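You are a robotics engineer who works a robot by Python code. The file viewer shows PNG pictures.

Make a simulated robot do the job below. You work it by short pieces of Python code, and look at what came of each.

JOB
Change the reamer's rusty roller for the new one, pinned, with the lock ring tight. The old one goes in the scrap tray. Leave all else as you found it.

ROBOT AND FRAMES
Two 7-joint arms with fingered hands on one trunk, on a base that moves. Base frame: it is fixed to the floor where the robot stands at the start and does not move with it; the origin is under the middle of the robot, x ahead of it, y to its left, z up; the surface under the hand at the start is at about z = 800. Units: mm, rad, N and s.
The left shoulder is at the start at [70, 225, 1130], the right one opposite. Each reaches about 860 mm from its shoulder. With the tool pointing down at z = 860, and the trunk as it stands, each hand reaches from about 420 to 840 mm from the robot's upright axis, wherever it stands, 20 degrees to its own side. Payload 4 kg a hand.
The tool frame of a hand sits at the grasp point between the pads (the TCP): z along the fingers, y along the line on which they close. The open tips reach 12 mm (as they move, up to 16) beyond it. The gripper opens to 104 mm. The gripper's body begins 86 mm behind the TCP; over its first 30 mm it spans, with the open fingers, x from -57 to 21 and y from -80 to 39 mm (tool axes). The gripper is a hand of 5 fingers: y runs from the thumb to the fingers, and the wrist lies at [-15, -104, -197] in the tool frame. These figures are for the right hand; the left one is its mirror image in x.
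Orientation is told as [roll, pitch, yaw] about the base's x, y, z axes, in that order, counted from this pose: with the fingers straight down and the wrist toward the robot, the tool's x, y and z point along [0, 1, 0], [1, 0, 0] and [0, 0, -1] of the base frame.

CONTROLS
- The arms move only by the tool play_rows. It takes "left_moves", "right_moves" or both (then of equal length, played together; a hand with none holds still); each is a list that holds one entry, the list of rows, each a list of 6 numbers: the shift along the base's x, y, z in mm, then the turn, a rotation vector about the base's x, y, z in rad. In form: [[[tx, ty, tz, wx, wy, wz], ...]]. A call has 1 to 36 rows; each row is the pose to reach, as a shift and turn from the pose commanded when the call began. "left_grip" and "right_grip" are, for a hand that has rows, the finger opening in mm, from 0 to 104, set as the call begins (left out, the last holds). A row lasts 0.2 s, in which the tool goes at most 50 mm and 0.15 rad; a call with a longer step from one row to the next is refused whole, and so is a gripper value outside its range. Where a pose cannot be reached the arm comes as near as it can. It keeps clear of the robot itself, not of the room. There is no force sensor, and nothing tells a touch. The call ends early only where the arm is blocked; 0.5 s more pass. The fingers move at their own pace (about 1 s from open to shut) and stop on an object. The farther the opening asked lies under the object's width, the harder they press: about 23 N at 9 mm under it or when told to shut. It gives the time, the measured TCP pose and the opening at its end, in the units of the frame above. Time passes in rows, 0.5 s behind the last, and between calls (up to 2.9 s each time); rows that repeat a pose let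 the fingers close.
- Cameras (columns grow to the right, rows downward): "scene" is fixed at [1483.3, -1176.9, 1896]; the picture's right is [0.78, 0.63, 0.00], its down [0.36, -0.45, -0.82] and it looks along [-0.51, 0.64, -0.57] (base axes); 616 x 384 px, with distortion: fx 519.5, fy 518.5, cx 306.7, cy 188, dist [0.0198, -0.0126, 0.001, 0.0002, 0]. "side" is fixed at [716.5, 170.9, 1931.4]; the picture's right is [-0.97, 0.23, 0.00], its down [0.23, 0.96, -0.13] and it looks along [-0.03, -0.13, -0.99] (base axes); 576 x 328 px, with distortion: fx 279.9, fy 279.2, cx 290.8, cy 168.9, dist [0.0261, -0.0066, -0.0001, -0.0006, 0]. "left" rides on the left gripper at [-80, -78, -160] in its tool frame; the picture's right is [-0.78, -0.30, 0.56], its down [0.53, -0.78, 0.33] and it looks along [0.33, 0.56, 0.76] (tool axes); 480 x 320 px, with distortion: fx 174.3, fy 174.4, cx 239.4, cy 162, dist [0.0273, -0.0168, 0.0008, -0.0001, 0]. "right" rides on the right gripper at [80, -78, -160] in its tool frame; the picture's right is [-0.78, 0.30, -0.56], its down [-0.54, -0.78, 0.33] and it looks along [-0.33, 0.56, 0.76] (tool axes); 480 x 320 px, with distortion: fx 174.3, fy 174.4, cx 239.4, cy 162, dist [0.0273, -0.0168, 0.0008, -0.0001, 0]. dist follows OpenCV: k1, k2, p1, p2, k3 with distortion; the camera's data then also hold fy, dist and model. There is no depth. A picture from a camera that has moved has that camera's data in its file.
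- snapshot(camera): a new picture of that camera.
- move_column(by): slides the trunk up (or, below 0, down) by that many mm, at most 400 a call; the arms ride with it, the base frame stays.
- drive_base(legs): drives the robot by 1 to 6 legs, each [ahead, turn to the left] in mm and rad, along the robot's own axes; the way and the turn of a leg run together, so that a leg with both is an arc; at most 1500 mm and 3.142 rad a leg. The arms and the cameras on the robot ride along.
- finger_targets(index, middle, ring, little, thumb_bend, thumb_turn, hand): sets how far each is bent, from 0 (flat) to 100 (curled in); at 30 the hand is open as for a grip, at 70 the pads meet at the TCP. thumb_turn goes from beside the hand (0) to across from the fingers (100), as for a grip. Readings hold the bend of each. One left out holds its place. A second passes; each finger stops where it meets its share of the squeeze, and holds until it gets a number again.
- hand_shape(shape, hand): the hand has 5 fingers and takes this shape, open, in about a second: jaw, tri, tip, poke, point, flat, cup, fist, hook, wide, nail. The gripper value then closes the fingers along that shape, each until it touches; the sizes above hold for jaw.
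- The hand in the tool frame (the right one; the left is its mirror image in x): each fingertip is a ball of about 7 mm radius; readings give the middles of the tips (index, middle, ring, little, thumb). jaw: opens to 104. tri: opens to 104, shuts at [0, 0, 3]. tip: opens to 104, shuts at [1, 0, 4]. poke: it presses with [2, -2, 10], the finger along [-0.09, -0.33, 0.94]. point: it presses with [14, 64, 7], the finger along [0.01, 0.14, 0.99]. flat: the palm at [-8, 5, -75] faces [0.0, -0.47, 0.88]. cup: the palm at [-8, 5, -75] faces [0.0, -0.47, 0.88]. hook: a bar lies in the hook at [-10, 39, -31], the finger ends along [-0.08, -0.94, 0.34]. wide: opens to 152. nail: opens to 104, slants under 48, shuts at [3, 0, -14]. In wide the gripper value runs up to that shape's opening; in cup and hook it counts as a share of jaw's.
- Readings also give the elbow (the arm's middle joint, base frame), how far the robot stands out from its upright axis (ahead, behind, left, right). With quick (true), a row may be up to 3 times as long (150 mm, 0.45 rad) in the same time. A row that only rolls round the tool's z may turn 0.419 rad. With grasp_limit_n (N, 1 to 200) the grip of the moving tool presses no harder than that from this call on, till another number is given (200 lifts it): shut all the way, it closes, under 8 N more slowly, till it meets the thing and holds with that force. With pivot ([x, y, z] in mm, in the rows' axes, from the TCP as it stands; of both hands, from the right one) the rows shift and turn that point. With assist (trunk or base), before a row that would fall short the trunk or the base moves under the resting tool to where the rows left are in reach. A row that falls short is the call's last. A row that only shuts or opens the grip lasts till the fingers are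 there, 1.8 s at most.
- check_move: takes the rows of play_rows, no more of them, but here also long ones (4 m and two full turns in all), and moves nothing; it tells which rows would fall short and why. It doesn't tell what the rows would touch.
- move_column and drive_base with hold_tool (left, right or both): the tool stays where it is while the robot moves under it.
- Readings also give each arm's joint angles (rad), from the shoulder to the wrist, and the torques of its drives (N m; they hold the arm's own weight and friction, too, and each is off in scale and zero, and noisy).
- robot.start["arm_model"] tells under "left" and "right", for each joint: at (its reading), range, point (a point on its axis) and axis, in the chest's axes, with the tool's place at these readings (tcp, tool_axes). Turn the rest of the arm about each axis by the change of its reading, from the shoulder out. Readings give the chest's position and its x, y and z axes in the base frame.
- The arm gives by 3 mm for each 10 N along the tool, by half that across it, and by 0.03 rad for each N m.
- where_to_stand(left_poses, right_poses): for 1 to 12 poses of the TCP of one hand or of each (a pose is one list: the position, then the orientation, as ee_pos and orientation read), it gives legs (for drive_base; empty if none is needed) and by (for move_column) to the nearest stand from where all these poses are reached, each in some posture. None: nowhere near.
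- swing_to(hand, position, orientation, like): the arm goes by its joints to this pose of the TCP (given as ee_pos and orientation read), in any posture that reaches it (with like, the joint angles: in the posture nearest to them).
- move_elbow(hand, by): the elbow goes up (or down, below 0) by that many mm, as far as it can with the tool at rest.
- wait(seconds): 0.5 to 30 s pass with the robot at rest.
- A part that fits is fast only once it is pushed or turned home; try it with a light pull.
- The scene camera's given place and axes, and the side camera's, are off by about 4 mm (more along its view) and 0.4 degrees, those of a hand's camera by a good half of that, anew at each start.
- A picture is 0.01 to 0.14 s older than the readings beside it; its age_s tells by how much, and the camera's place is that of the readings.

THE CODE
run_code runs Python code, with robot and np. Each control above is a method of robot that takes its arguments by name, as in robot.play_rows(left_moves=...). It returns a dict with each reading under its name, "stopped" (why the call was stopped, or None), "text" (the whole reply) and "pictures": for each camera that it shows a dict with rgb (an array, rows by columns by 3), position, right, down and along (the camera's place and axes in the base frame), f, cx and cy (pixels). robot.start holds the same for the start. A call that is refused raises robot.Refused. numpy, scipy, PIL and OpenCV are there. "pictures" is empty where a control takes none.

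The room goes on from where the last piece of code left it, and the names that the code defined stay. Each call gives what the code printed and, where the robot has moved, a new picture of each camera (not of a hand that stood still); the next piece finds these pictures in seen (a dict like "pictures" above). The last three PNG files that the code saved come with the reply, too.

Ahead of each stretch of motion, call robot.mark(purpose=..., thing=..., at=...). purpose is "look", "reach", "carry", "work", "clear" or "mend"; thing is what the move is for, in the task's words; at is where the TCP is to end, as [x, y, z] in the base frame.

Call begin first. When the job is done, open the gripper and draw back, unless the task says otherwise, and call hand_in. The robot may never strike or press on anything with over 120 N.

Request:
begin()

```text
The code runs in /workdir/runs/start0.
time_s: 0.0
left_ee_pos: [521.0, 135.1, 1113.5]
left_orientation: [0.001, 0.0, 0.0]
left_finger_gap: 103.4
left_shape: jaw
left_bend: [30.0, 30.0, 30.0, 30.0, 30.0, 97.0]
left_fingertips: [[-5.6, 58.1, 2.9], [11.2, 58.7, 4.2], [27.9, 59.5, 0.6], [43.5, 57.3, -18.5], [-0.2, -59.7, 2.1]]
left_joint angles: [1.471, 0.545, -0.831, 1.93, 1.037, -2.011, 1.025]
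left_joint torques: [16.45, 0.12, 6.78, 1.4, -0.47, 0.33, 0.19]
left_elbow: [361.4, 380.6, 1116.4]
right_ee_pos: [531.0, -302.4, 1121.0]
right_orientation: [0.0, -0.001, 0.0]
right_finger_gap: 103.5
right_shape: jaw
right_bend: [30.0, 30.0, 30.0, 30.0, 30.0, 97.0]
right_fingertips: [[5.6, 57.9, 2.5], [-10.8, 59.1, 4.5], [-27.9, 58.8, -0.4], [-42.6, 56.9, -19.7], [0.6, -58.9, 2.2]]
right_joint angles: [1.433, 0.976, -0.747, 1.866, -1.93, 1.803, -2.47]
right_joint torques: [12.95, 0.94, 6.24, -0.12, -0.4, -0.64, 0.01]
right_elbow: [267.1, -490.9, 1116.2]
trunk travel left (down, up): [-625.0, 315.0]
robot x, y, heading: [-0.3, 1.3, -0.002]
stands out: [607.0, 270.0, 460.0, 571.0]
chest position: [1.2, -0.3, 1130.8]
chest axes: [[1.0, 0.0, -0.0002], [0.0, 1.0, 0.0001], [0.0002, -0.0001, 1.0]]
at 0 s; pictures: scene, right, left, side
```

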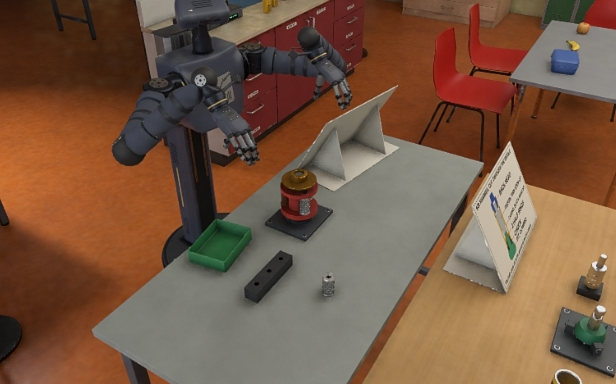

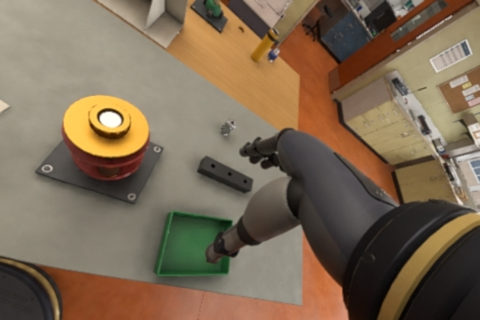

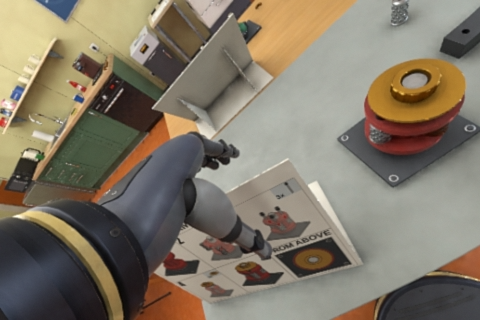

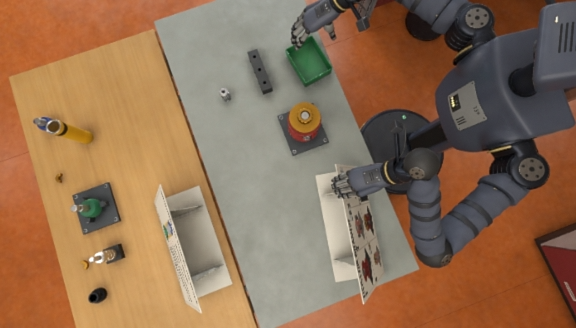

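```python
import numpy as np, cv2, json
from PIL import Image
S=robot.start
print(S.keys())
for k,p in S['pictures'].items():
    print(k,{a:(b if a!='rgb' else b.shape) for a,b in p.items()})
def crop(img,x0,y0,x1,y1,s,name):
    c=img[y0:y1,x0:x1]
    c=cv2.resize(c,None,fx=s,fy=s,interpolation=cv2.INTER_CUBIC)
    Image.fromarray(c).save(name)
P=S['pictures']
crop(P['left']['rgb'],150,140,380,320,5,'a.png')
crop(P['scene']['rgb'],170,150,360,320,6,'b.png')
crop(P['right']['rgb'],20,80,270,290,4,'c.png')
print(json.dumps(S['arm_model']))
```

```text
dict_keys(['stopped', 'text', 'time_s', 'left_ee_pos', 'left_orientation', 'left_finger_gap', 'left_shape', 'left_bend', 'left_fingertips', 'left_joint angles', 'left_joint torques', 'left_elbow', 'right_ee_pos', 'right_orientation', 'right_finger_gap', 'right_shape', 'right_bend', 'right_fingertips', 'right_joint angles', 'right_joint torques', 'right_elbow', 'trunk travel left (down, up)', 'robot x, y, heading', 'stands out', 'chest position', 'chest axes', 'pictures', 'arm_model'])
scene {'position': array([ 1483.3, -1176.9,  1896. ]), 'right': array([0.7806, 0.6251, 0.    ]), 'down': array([ 0.3578, -0.4469, -0.8199]), 'along': array([-0.5125,  0.64  , -0.5725]), 'f': 519.5, 'cx': 306.7, 'cy': 188.0, 'fy': 518.5, 'dist': array([ 0.0198, -0.0126,  0.001 ,  0.0002,  0.    ]), 'model': 'radial', 'age_s': 0.047, 'rgb': (384, 616, 3)}
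right {'position': array([ 453.1, -220.4, 1282.5]), 'right': array([ 0.2967, -0.7767,  0.5557]), 'down': array([-0.7773, -0.5344, -0.332 ]), 'along': array([ 0.5549, -0.3334, -0.7623]), 'f': 174.3, 'cx': 239.4, 'cy': 162.0, 'fy': 174.4, 'dist': array([ 0.0273, -0.0168,  0.0008, -0.0001,  0.    ]), 'model': 'radial', 'age_s': 0.022, 'rgb': (320, 480, 3)}
left {'position': array([ 441.8,   53.9, 1272.9]), 'right': array([-0.2954, -0.7755, -0.558 ]), 'down': array([-0.7764,  0.5352, -0.3328]), 'along': array([ 0.5567,  0.3349, -0.7602]), 'f': 174.3, 'cx': 239.4, 'cy': 162.0, 'fy': 174.4, 'dist': array([ 0.0273, -0.0168,  0.0008, -0.0001,  0.    ]), 'model': 'radial', 'age_s': 0.043, 'rgb': (320, 480, 3)}
side {'position': array([ 716.5,  170.9, 1931.4]), 'right': array([-0.9729,  0.2313,  0.    ]), 'down': array([ 0.2293,  0.9644, -0.1319]), 'along': array([-0.0305, -0.1283, -0.9913]), 'f': 279.9, 'cx': 290.8, 'cy': 168.9, 'fy': 279.2, 'dist': array([ 0.0261, -0.0066, -0.0001, -0.0006,  0.    ]), 'model': 'radial', 'age_s': 0.043, 'rgb': (328, 576, 3)}
{"left": {"at": [1.47096, 0.54472, -0.83025, 1.93033, 1.0376, -2.0101, 1.02416], "range": [[-1.15192, 2.96706], [-0.40143, 2.56563], [-2.56563, 2.56563], [0.03491, 2.51327], [-2.86234, 2.86234], [-2.00713, 2.00713], [-3.00197, 3.00197]], "point": [[69.8, 155.1, 0.1], [69.8, 225.1, 0.1], [154.0, 276.4, -8.4], [359.6, 383.5, -15.4], [390.5, 312.0, 49.3], [415.8, 149.0, 180.6], [448.9, 149.0, 136.7]], "axis": [[0.0, -1.0, 0.0001], [0.0995, 0.0001, 0.995], [-0.851, -0.5182, 0.0851], [0.2745, -0.5771, -0.7692], [-0.1197, 0.7732, -0.6228], [-0.6821, -0.5199, -0.5142], [-0.602, 0.0, 0.7985]], "slides": [false, false, false, false, false, false, false], "tcp": [520.2, 134.0, -16.7], "tool_axes": [[-0.0001, 1.0, -0.0001], [1.0, 0.0001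, 0.0002], [0.0002, -0.0001, -1.0]]}, "right": {"at": [1.43222, 0.97651, -0.74787, 1.86628, -1.93103, 1.80362, -2.47034], "range": [[-1.15192, 2.96706], [-0.40143, 2.56563], [-2.56563, 2.56563], [0.03491, 2.51327], [-2.86234, 2.86234], [-2.00713, 2.00713], [-3.00197, 3.00197]], "point": [[69.8, -154.9, 0.1], [69.8, -224.9, 0.1], [124.7, -306.9, -7.6], [266.0, -490.7, -12.4], [327.0, -444.3, 53.6], [425.9, -316.6, 189.1], [459.0, -316.6, 145.2]], "axis": [[0.0, -1.0, 0.0001], [-0.138, -0.0001, -0.9904], [0.5546, -0.8285, -0.0772], [-0.5078, -0.4105, 0.7574], [0.4692, 0.6056, 0.6428], [-0.4972, 0.7827, -0.3745], [0.6019, 0.0003, -0.7986]], "slides": [false, false, false, false, false, false, false], "tcp": [530.3, -301.6, -8.1], "tool_axes": [[-0.0007, 1.0, -0.0002], [1.0, 0.0007, 0.0001], [0.0001, -0.0002, -1.0]]}}
at 0 s; pictures: a.png, b.png, c.png
```

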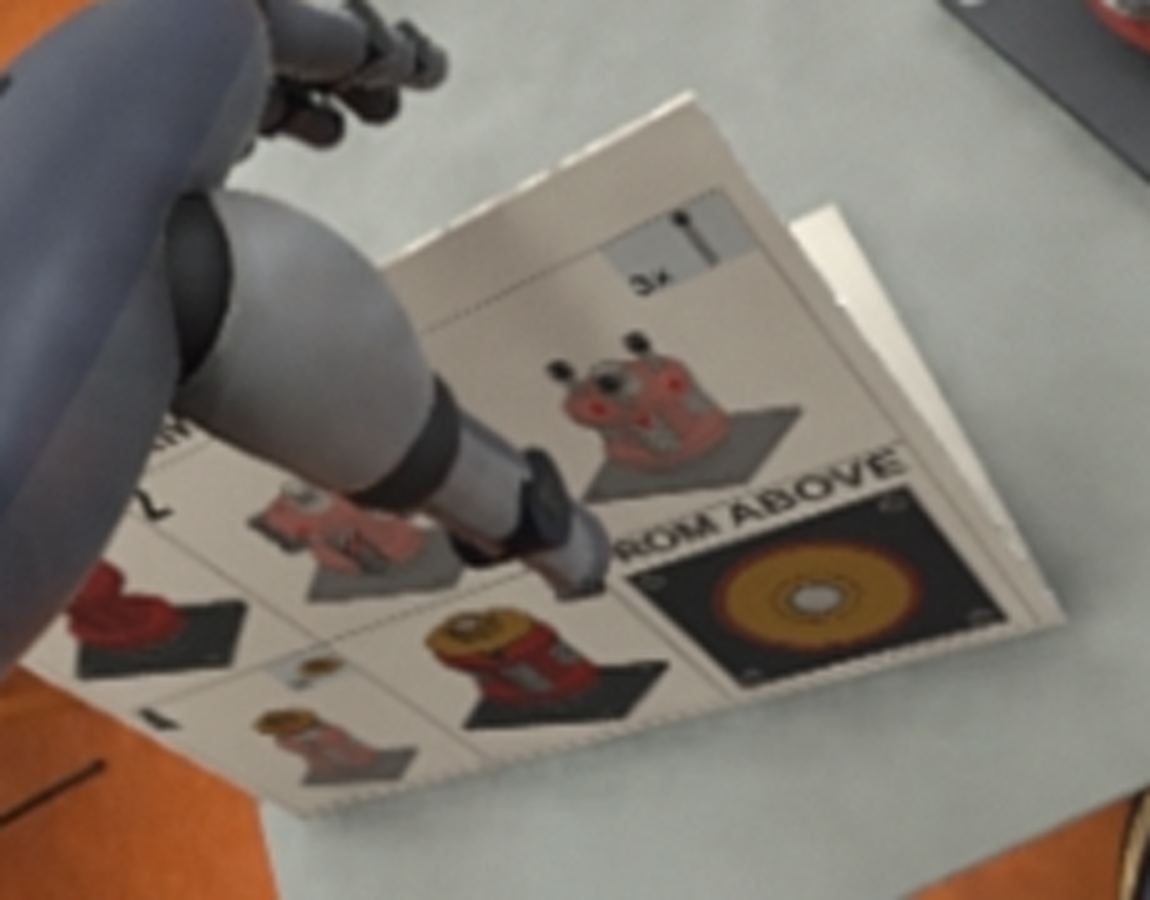

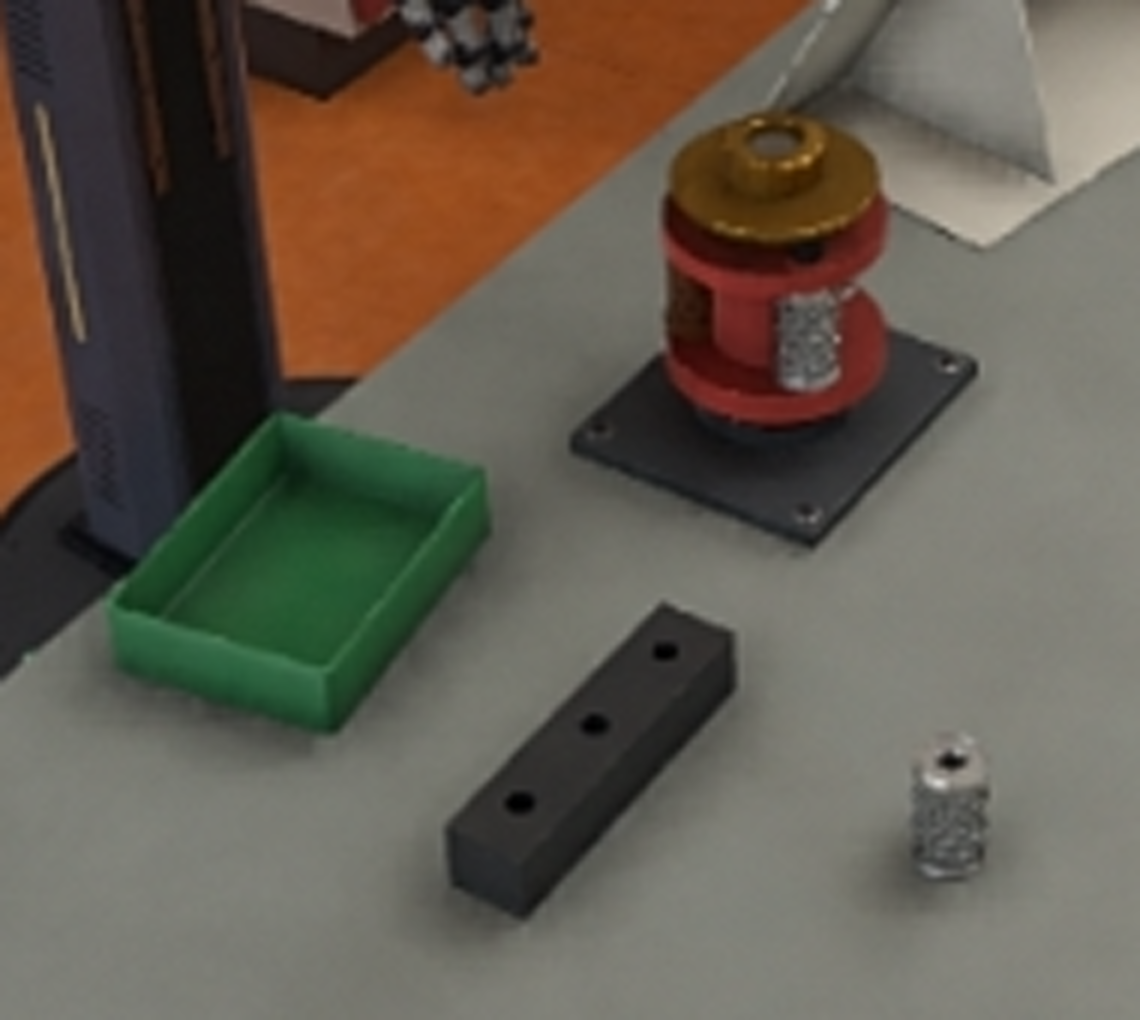

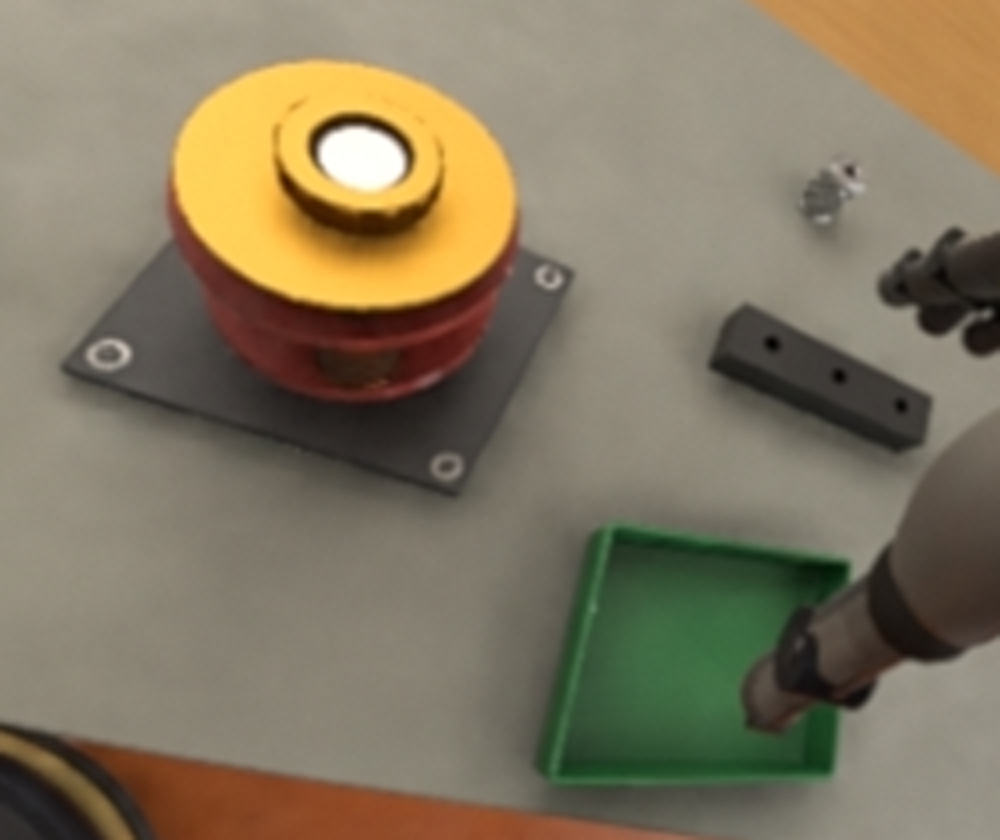

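```python
def Kof(p): return np.array([[p['f'],0,p['cx']],[0,p['fy'],p['cy']],[0,0,1.]])
def Rof(p): return np.array([p['right'],p['down'],p['along']],float)
def ray(p,u,v):
    n=cv2.undistortPoints(np.array([[[u,v]]],float),Kof(p),np.array(p['dist'],float))[0,0]
    d=Rof(p).T@np.array([n[0],n[1],1.]); return np.array(p['position'],float),d/np.linalg.norm(d)
def proj(p,X):
    X=np.atleast_2d(np.array(X,float)); c=(X-p['position'])@Rof(p).T
    uv,_=cv2.projectPoints(c,np.zeros(3),np.zeros(3),Kof(p),np.array(p['dist'],float))
    return uv[:,0,:]
def onz(p,u,v,z):
    o,d=ray(p,u,v); return o+d*(z-o[2])/d[2]
def tri(obs):
    A=np.zeros((3,3));b=np.zeros(3)
    for p,u,v in obs:
        o,d=ray(p,u,v);M=np.eye(3)-np.outer(d,d);A+=M;b+=M@o
    X=np.linalg.solve(A,b)
    return X,[np.round(proj(p,X)[0]-[u,v],1) for p,u,v in obs]
def zoom(p,x0,y0,x1,y1,s,name,pts=None,grid=None,gain=1.0,lines=None):
    img=p['rgb'] if isinstance(p,dict) else p
    c=img[y0:y1,x0:x1].astype(np.float32)
    if gain!=1: c=255*(c/255)**(1/gain)
    c=np.clip(cv2.resize(c,None,fx=s,fy=s,interpolation=cv2.INTER_CUBIC),0,255).astype(np.uint8).copy()
    T=lambda q:(int(round(((q[0]-x0+0.5)*s-0.5)*16)),int(round(((q[1]-y0+0.5)*s-0.5)*16)))
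    if grid:
        for x in range((x0//grid+1)*grid,x1,grid):
            a=int((x-x0+.5)*s);cv2.line(c,(a,0),(a,8),(255,255,0),1);cv2.putText(c,str(x),(a-12,22),0,.4,(255,255,0),1)
        for y in range((y0//grid+1)*grid,y1,grid):
            a=int((y-y0+.5)*s);cv2.line(c,(0,a),(8,a),(255,255,0),1);cv2.putText(c,str(y),(10,a+4),0,.4,(255,255,0),1)
    if pts is not None:
        for q in pts: cv2.circle(c,T(q),32,(0,255,255),-1,cv2.LINE_AA,4)
    if lines is not None:
        for L in lines:
            cv2.polylines(c,[np.array([T(q) for q in L],np.int32)],False,(0,255,255),1,cv2.LINE_AA,4)
    if name: Image.fromarray(c).save(name)
    return c
P0=S['pictures']
zoom(P0['side'],310,150,400,310,6,'a.png',grid=10)
zoom(P0['scene'],255,160,345,245,12,'b.png',grid=10,gain=1.4)
zoom(P0['left'],325,40,480,200,7,'c.png',grid=10,gain=1.3)
```

```text
at 0 s; pictures: a.png, b.png, c.png
```

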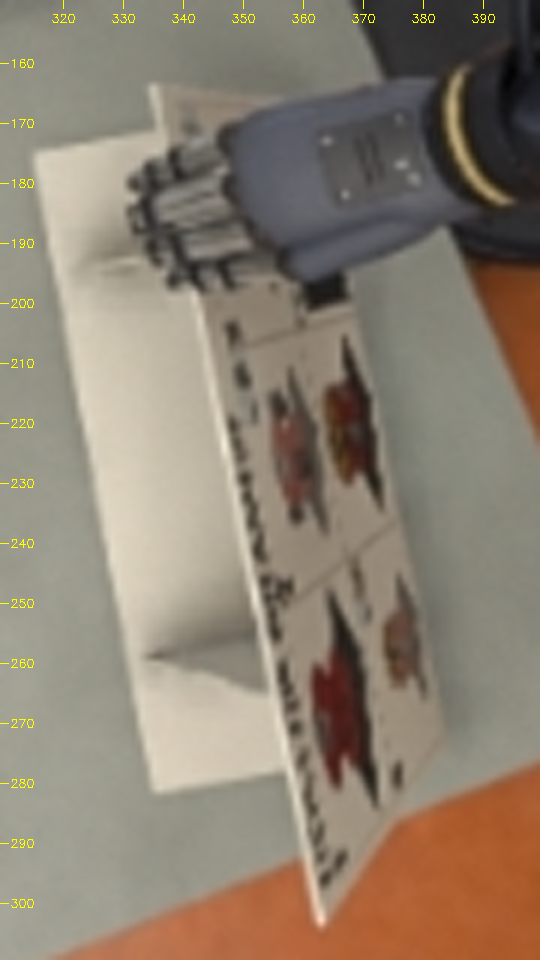

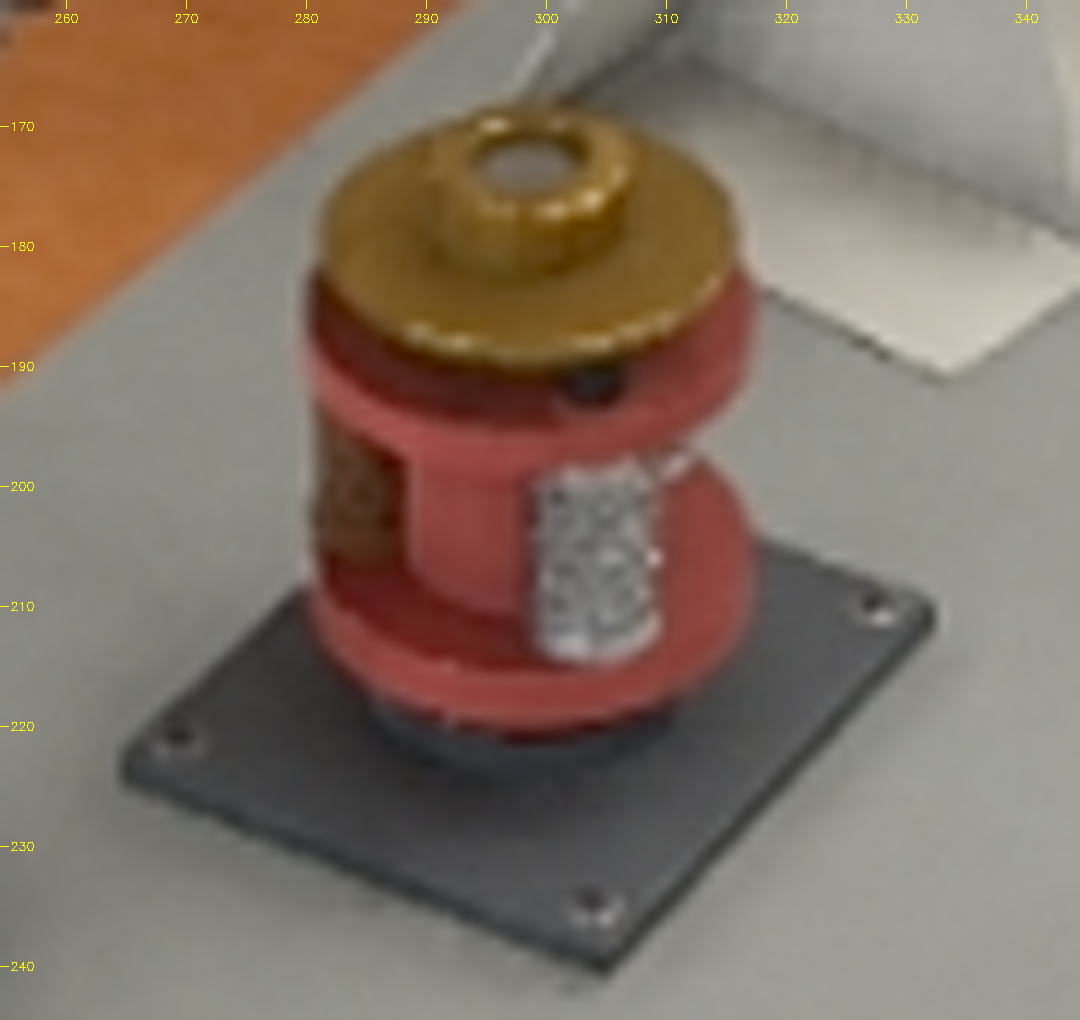

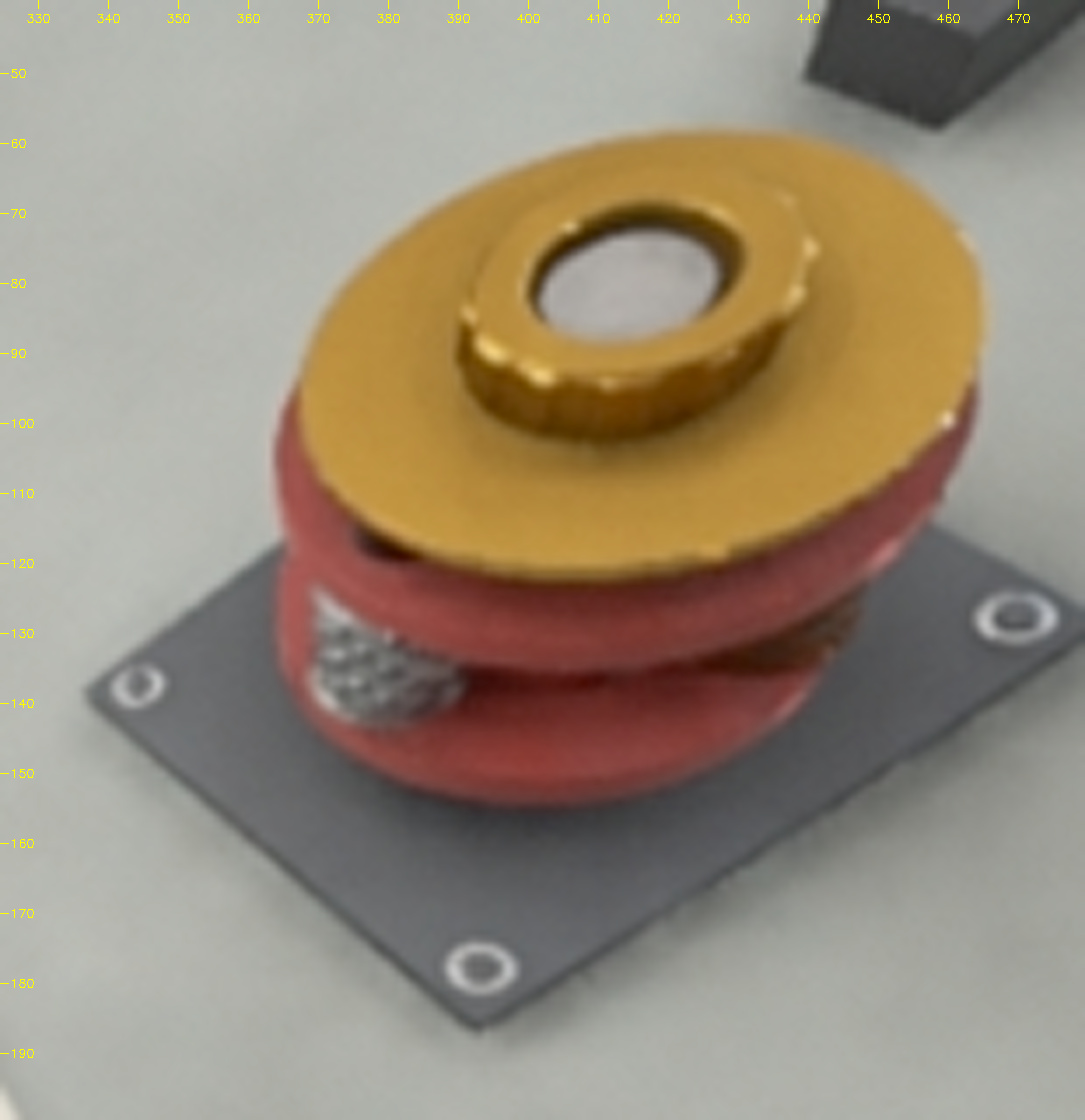

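```python
zoom(P0['side'],210,25,345,165,8,'a.png',grid=10,gain=1.3)
zoom(P0['right'],25,85,175,215,7,'b.png',grid=10,gain=1.4)
zoom(P0['scene'],180,210,350,310,7,'c.png',grid=10,gain=1.4)
```

```text
at 0 s; pictures: a.png, b.png, c.png
```

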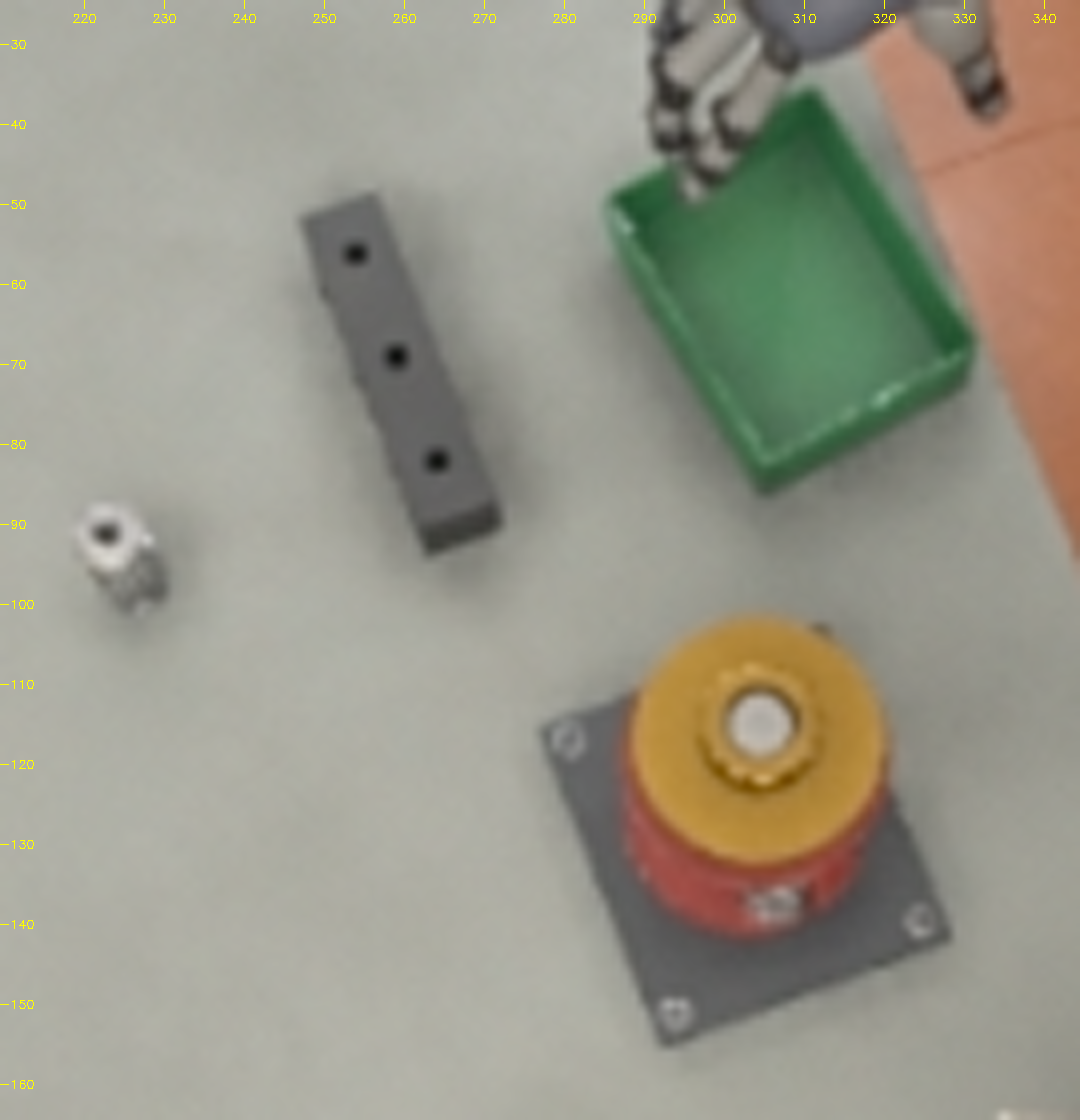

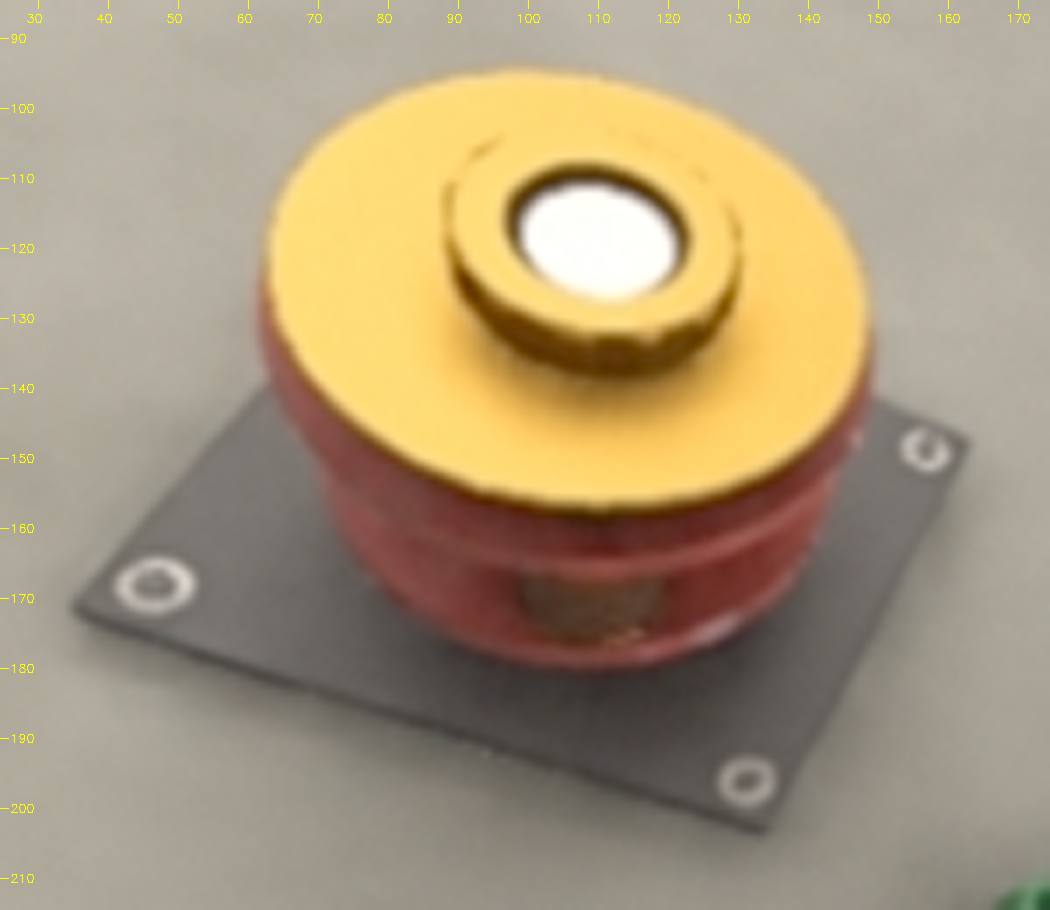

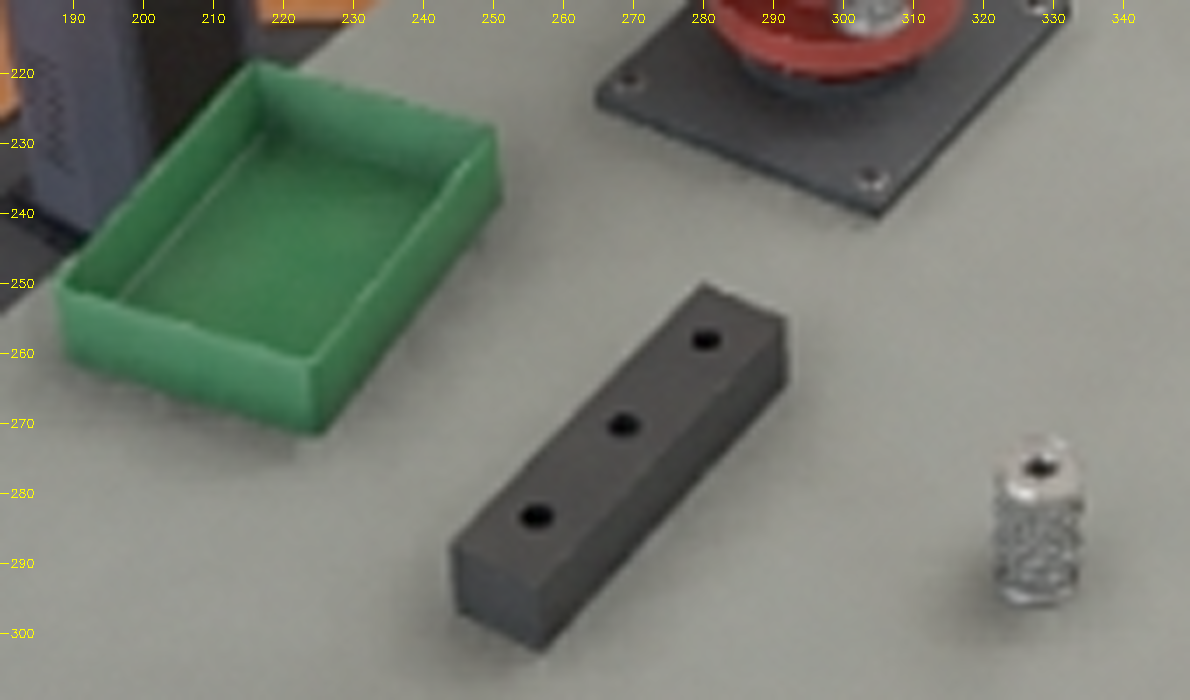

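```python
from scipy.optimize import least_squares
from scipy.spatial.transform import Rotation as Rot
RAW={'side0':('side',P0['side']),'scene0':('scene',P0['scene']),'L0':('left',P0['left']),'R0':('right',P0['right'])}
OBS=[]
def addobs(im,d,w=1.0):
    for k,(u,v) in d.items(): OBS.append((im,k,u,v,w))
addobs('side0',dict(stud=(304.5,114.75),A=(280.4,117.0),B=(294.0,151.1),C=(324.5,139.4),h1=(254.0,56.1),h2=(259,69),h3=(264,82),nr=(222.9,91.1)))
addobs('scene0',dict(stud=(298.5,173.25),D=(269.3,221.0),A=(303.8,234.9),B=(327.3,209.9),h1=(256.2,283.2),h2=(268.6,270.2),h3=(280.4,258.1),nr=(328.1,276.2)))
addobs('L0',dict(stud=(414.5,80.1),B=(344.2,137.4),C=(393.2,177.8),D=(469.6,127.6)))
addobs('R0',dict(stud=(110.1,118.8),C=(46.6,168.1),D=(131.2,196.1),A=(156.6,148.8),h3=(212.5,165.25),h2=(229.25,173.5),h1=(244.75,180.75),nr=(231.75,122.25)))
CAMS=['scene','side','left','right']
CORR={c:np.zeros(6) for c in CAMS}
def corr(cam,p,c=None):
    c=CORR[cam] if c is None else c
    R=Rof(p); q=dict(p)
    q['position']=np.array(p['position'],float)+R.T@c[:3]
    R2=Rot.from_rotvec(c[3:]).as_matrix()@R
    q['right'],q['down'],q['along']=R2
    return q
def bundle(verbose=True):
    names=sorted({o[1] for o in OBS})
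    X0=[]
    for n in names:
        ob=[(RAW[o[0]][1],o[2],o[3]) for o in OBS if o[1]==n]
        X0.append(tri(ob)[0])
    x0=np.r_[np.zeros(24),np.ravel(X0)]
    def res(x):
        r=[]
        cc={im:corr(RAW[im][0],RAW[im][1],x[6*CAMS.index(RAW[im][0]):][:6]) for im in {o[0] for o in OBS}}
        for im,n,u,v,w in OBS:
            X=x[24+3*names.index(n):][:3]
            r+=list((proj(cc[im],X)[0]-[u,v])/0.35*w)
        for i,c in enumerate(CAMS):
            s=1 if i<2 else .55
            r+=list(x[6*i:6*i+3]/(np.array([2.3,2.3,4])*s))+list(x[6*i+3:6*i+6]/(0.0045*s))
        return np.array(r)
    sol=least_squares(res,x0,x_scale=np.r_[np.tile([1,1,1,.002,.002,.002],4),np.ones(3*len(names))])
    for i,c in enumerate(CAMS): CORR[c]=sol.x[6*i:6*i+6]
    cov=np.linalg.inv(sol.jac.T@sol.jac); sd=np.sqrt(np.diag(cov))
    PT={n:sol.x[24+3*i:][:3] for i,n in enumerate(names)}
    if verbose:
        for i,n in enumerate(names): print(n,PT[n].round(1),sd[24+3*i:][:3].round(1))
        for c in CAMS: print(c,CORR[c].round(4))
        r=sol.fun[:2*len(OBS)].reshape(-1,2)*.35
        print('rms',r.std().round(2),[ (OBS[i][0],OBS[i][1],r[i].round(1)) for i in np.argsort(-np.abs(r).max(1))[:4]])
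    return PT
PT=bundle()
```

```text
A [ 676.4 -187.5  811.5] [1.8 1.5 2.8]
B [656.2 -36.  812.8] [1.8 1.4 3.1]
C [523.1 -52.9 814.1] [1.4 1.4 3.2]
D [ 543.2 -205.3  812.3] [1.5 1.5 2.8]
h1 [ 725.  -457.3  838.9] [1.9 1.8 2.3]
h2 [ 716.9 -397.6  838.9] [1.8 1.7 2.4]
h3 [ 709.6 -338.1  839. ] [1.8 1.6 2.5]
nr [ 877.5 -327.6  861.7] [2.  1.7 2.3]
stud [ 598.8 -120.6  981.7] [1.5 1.2 2.2]
scene [0.0248 0.6113 1.6593 0.0041 0.0018 0.0046]
side [-9.0500e-02  1.6627e+00 -1.9360e-01  5.1000e-03  1.2000e-03  1.0000e-04]
left [-4.4720e-01 -2.2550e-01 -2.0511e+00  8.0000e-04 -9.0000e-04  1.0000e-04]
right [ 7.370e-02  4.991e-01  1.673e+00  1.100e-03 -1.600e-03 -1.100e-03]
rms 0.1 [('scene0', 'stud', array([-0.3,  0.2])), ('L0', 'stud', array([-0.1, -0.3])), ('side0', 'stud', array([0.1, 0.2])), ('side0', 'B', array([-0.2, -0.2]))]
at 0 s; pictures: none, as the robot has not moved
```

```python
def cam(im): return corr(*RAW[im])
def circ(c,r,z,n=72,a0=0,a1=2*np.pi):
    a=np.linspace(a0,a1,n+1); return np.c_[c[0]+r*np.cos(a),c[1]+r*np.sin(a),np.full(n+1,z)]
def fitcirc(obs,c0,r0,z0,fixc=False):
    def res(x):
        c=c0 if fixc else x[:2]
        r=[]
        for im,pts in obs.items():
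            p=cam(im); C=proj(p,circ(c,x[2],x[3],1440))
            for q in pts:
                i=np.argmin(np.linalg.norm(C[:-1]-q,axis=1)); t=C[i+1]-C[i]; t/=np.linalg.norm(t)
                r.append(t[0]*(q[1]-C[i][1])-t[1]*(q[0]-C[i][0]))
        if fixc: r+=list(x[:2]-np.array(c0))
        return np.array(r)
    s=least_squares(res,[c0[0],c0[1],r0,z0],diff_step=1e-4); return s.x.round(1),s.fun.round(1)
def zp(x0,y0,s,L): return [(x0+a/s-.5,y0+b/s-.5) for a,b in L]
ZL=lambda L:zp(325,40,7,L); ZR=lambda L:zp(25,85,7,L); ZS=lambda L:zp(255,160,12,L); ZT=lambda L:zp(210,25,8,L)
AX=np.array([599.3,-120.5])
print('flange top',fitcirc({'L0':ZL([(700,130),(988,300),(300,400),(400,232),(900,175),(580,572),(850,495)]),'R0':ZR([(530,70),(268,250),(868,310),(600,502),(750,140),(400,455)]),'scene0':ZS([(320,240),(742,240),(530,355),(400,130)]),'side0':ZT([(757,617),(632,740),(884,740),(757,860)])},AX,56,962))
print('knob top',fitcirc({'L0':ZL([(468,315),(540,378),(610,384),(735,352),(797,293),(812,245),(790,198)]),'R0':ZR([(448,210),(487,148),(620,335),(738,240),(700,172),(520,305)]),'scene0':ZS([(495,124),(595,198),(620,170),(550,208)])},AX,26,984))
print('bore top',fitcirc({'L0':ZL([(645,203),(745,255),(530,295),(610,343),(570,232)]),'R0':ZR([(590,162),(505,215),(690,240),(610,299)])},AX,14,984))
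print('upper plate top',fitcirc({'L0':ZL([(277,450),(980,400)]),'R0':ZR([(257,300),(875,350)]),'scene0':ZS([(305,300),(757,300),(530,422),(400,392)])},AX,59,940,True))
print('upper plate bot',fitcirc({'L0':ZL([(600,672),(400,635),(800,612)]),'R0':ZR([(600,573),(450,548),(760,535)]),'scene0':ZS([(530,470),(400,447),(680,440)])},AX,59,925,True))
print('lower plate top',fitcirc({'L0':ZL([(540,780),(275,610)]),'R0':ZR([(600,655),(715,630)]),'scene0':ZS([(530,680),(310,570),(755,560),(450,665),(690,455)])},AX,59,865,True))
print('lower plate bot',fitcirc({'L0':ZL([(540,805),(400,772),(720,765)]),'R0':ZR([(600,670),(450,635)]),'scene0':ZS([(530,735),(400,705),(680,700)])},AX,59,850,True))
```

```text
flange top (array([ 599.3, -120.4,   55.8,  962.4]), array([-0.4,  0.2, -0.7, -0.3, -0.2,  0.2, -0.6,  0.7, -0.1,  0.3, -0.3,
        0. ,  0.4, -0.2,  0.6,  0.6,  0.6,  0.1,  0.1,  0.2,  0.1]))
knob top (array([ 599.6, -120.7,   26.1,  984.5]), array([-0.3,  0.5,  0.5,  0.9,  0.3,  0.3,  0.2, -0.3,  0.2, -0.6, -0.3,
        0.4, -1.3, -1.2, -0.1, -0.3, -0.4]))
bore top (array([ 598.8, -120.7,   16.4,  985.2]), array([-0. , -0. , -0.4,  0.5, -0.5,  0.9, -0.2,  0.2, -0.1]))
upper plate top (array([ 599.3, -120.5,   60.2,  943.2]), array([-0.4, -0. ,  0. ,  0.3, -0.2,  0.5,  0.3, -0.3,  0. ,  0. ]))
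upper plate bot (array([ 599.3, -120.5,   60. ,  925.5]), array([ 0.7, -0.4, -0.3, -0.1,  0.1,  0.1, -0.2, -0.2,  0.3,  0. ,  0. ]))
lower plate top (array([ 599.3, -120.5,   61.5,  858.1]), array([-0.7, -0.1,  0.4,  0.5,  0.2,  0. ,  0.4, -0.4, -0.3,  0. ,  0. ]))
lower plate bot (array([ 599.3, -120.5,   59.7,  837.9]), array([-0.2, -1.2,  0.4,  0.8,  0. ,  0.2, -0.1,  0.4,  0. ,  0. ]))
at 0 s; pictures: none, as the robot has not moved
```

```python
def model_lines(p,extra=[]):
    L=[circ(AX,56,962.5),circ(AX,26,985),circ(AX,26,963),circ(AX,60,943),circ(AX,60,925.5),circ(AX,60,859),circ(AX,60,841)]+extra
    return [proj(p,l) for l in L]
# rollers: near the scene camera one
pc=cam('scene0')
a=onz(pc,*ZS([(597,640)])[0],860); print('front roller bottom centre',a, np.hypot(*(a[:2]-AX)),np.degrees(np.arctan2(*(a[:2]-AX)[::-1])))
a=onz(pc,*ZS([(597,380)])[0],951); print('pin head',a, np.hypot(*(a[:2]-AX)),np.degrees(np.arctan2(*(a[:2]-AX)[::-1])))
ex=[]
for ang in (-40,80,200):
    c=AX+42*np.array([np.cos(np.radians(ang)),np.sin(np.radians(ang))]); ex+=[circ(c,16,861),circ(c,16,922)]
zoom(pc,255,160,345,245,12,'a.png',gain=1.4,lines=model_lines(pc,ex))
zoom(cam('R0'),25,85,175,215,7,'b.png',gain=1.4,lines=model_lines(cam('R0'),ex))
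# card
pl=cam('L0');ps=cam('side0')
TR=tri([(pl,150+690/5-.5,140+93/5-.5),(ps,310+153/6-.5,150+85/6-.5)]);print(TR)
BR=onz(pl,150+1065/5-.5,140+618/5-.5,803);BL=onz(pl,150+305/5-.5,140+818/5-.5,803);print(BR,BL)
TRp=TR[0]; ex_=(BR-BL); ey=(BR-TRp)
W,H=1300,900
g=np.stack(np.meshgrid(np.linspace(0,1,W),np.linspace(0,1,H)),-1)
X=(TRp-ex_)+g[...,:1]*ex_+g[...,1:]*ey
uv=proj(pl,X.reshape(-1,3)).reshape(H,W,2).astype(np.float32)
im=cv2.remap(pl['rgb'],uv[...,0],uv[...,1],cv2.INTER_CUBIC)
Image.fromarray(im).save('c.png')
```

```text
front roller bottom centre [ 643.86139852 -145.50348934  860.        ] 51.09689537687305 -29.2968696200469
pin head [ 647.99349869 -150.57824618  951.        ] 57.23423545758745 -31.70385698905296
(array([ 554.35957813,   79.49037156, 1065.07407735]), [array([-0.5,  0.5]), array([-0.2, -0.2])])
[407.41768428  88.35745763 803.        ] [432.67365268 501.98766408 803.        ]
at 0 s; pictures: a.png, b.png, c.png
```

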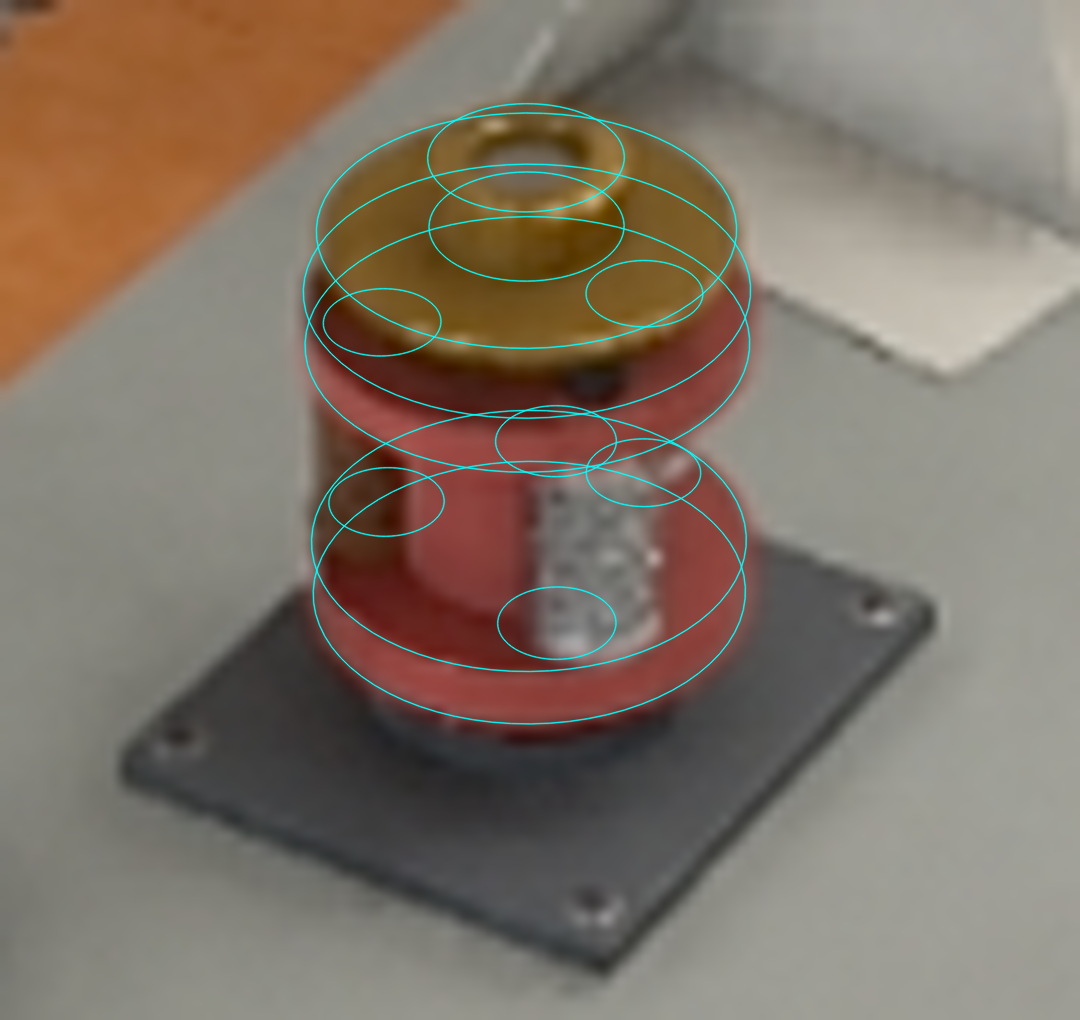

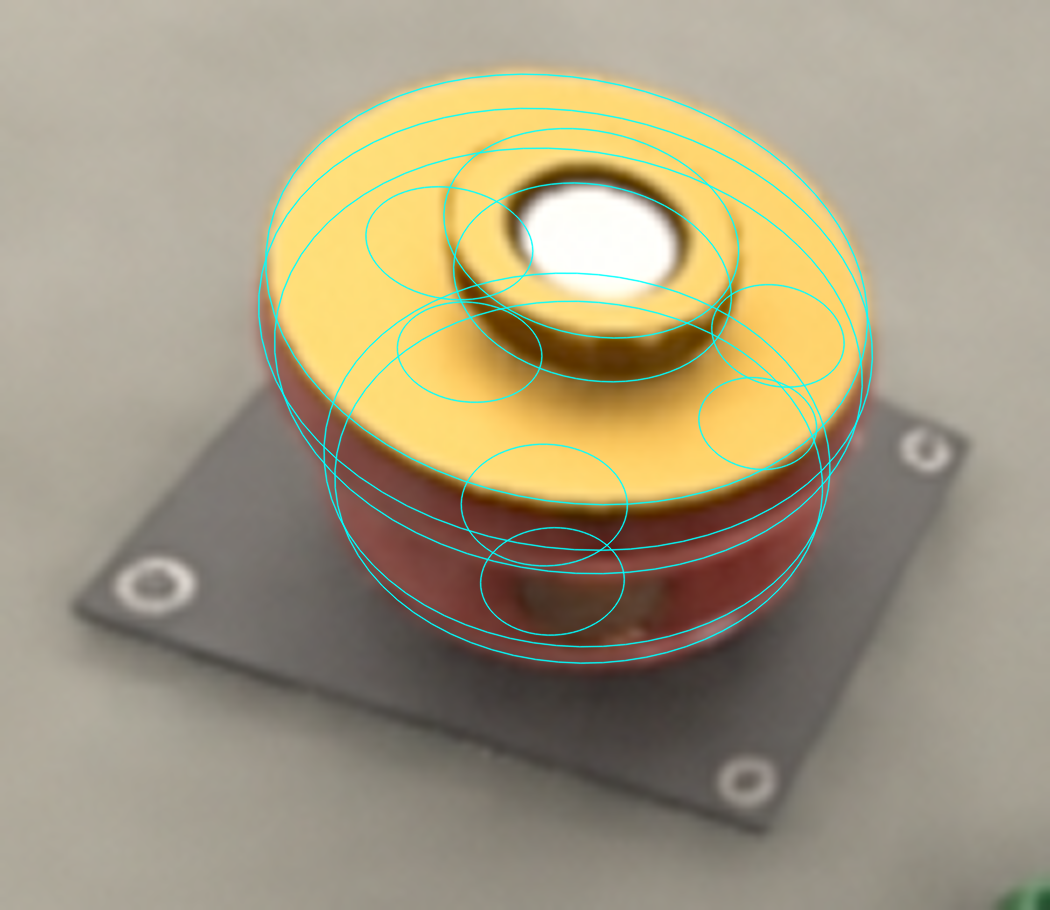

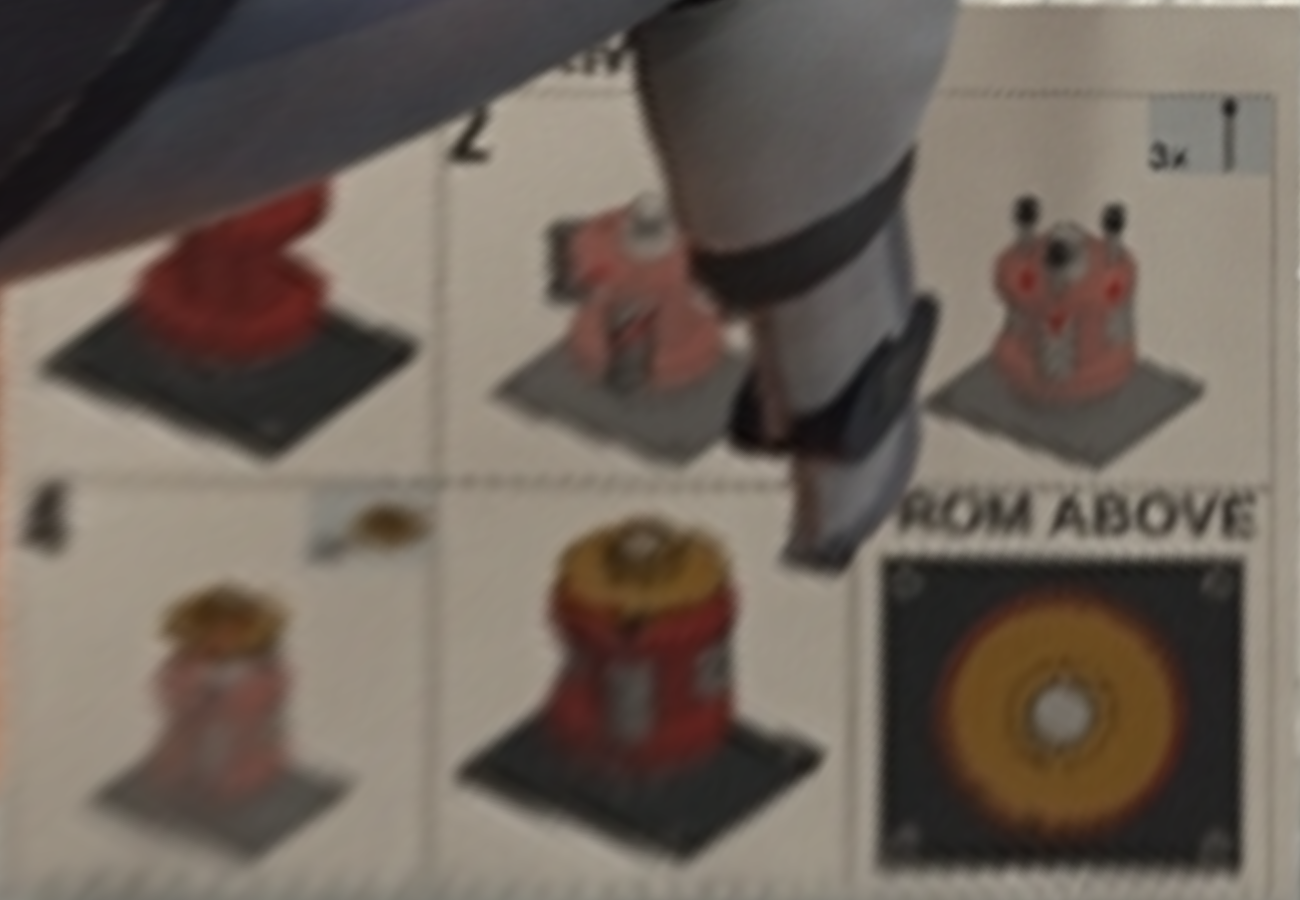

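```python
def avg(camname,n=6):
    ps_=[robot.snapshot(camera=camname)['pictures'][camname] for _ in range(n)]
    q=dict(ps_[-1]); q['rgb']=np.mean([p['rgb'].astype(np.float32) for p in ps_],0).round().astype(np.uint8)
    for k in ('position','right','down','along'): q[k]=np.mean([p[k] for p in ps_],0)
    q['spread']=np.std([p['position'] for p in ps_],0)
    return q
r=robot.snapshot(camera='side'); print(r['text'])
sd=avg('side');sc=avg('scene');rr=avg('right',4);ll=avg('left',4)
print(rr['position'],rr['spread'],P0['right']['position'],ll['position'],P0['left']['position'])
uv=proj(corr('side',sd),X.reshape(-1,3)).reshape(H,W,2).astype(np.float32)
Image.fromarray(cv2.remap(sd['rgb'],uv[...,0],uv[...,1],cv2.INTER_CUBIC)).save('a.png')
zoom(sc,270,160,330,230,15,'b.png',gain=1.6,grid=10)
zoom(sc,430,130,616,384,4,'c.png',gain=1.0)
```

```text
taken
[ 453.1 -220.4 1282.5] [0. 0. 0.] [ 453.1 -220.4 1282.5] [ 441.8   53.9 1272.9] [ 441.8   53.9 1272.9]
at 0 s; pictures: a.png, b.png, c.png
```

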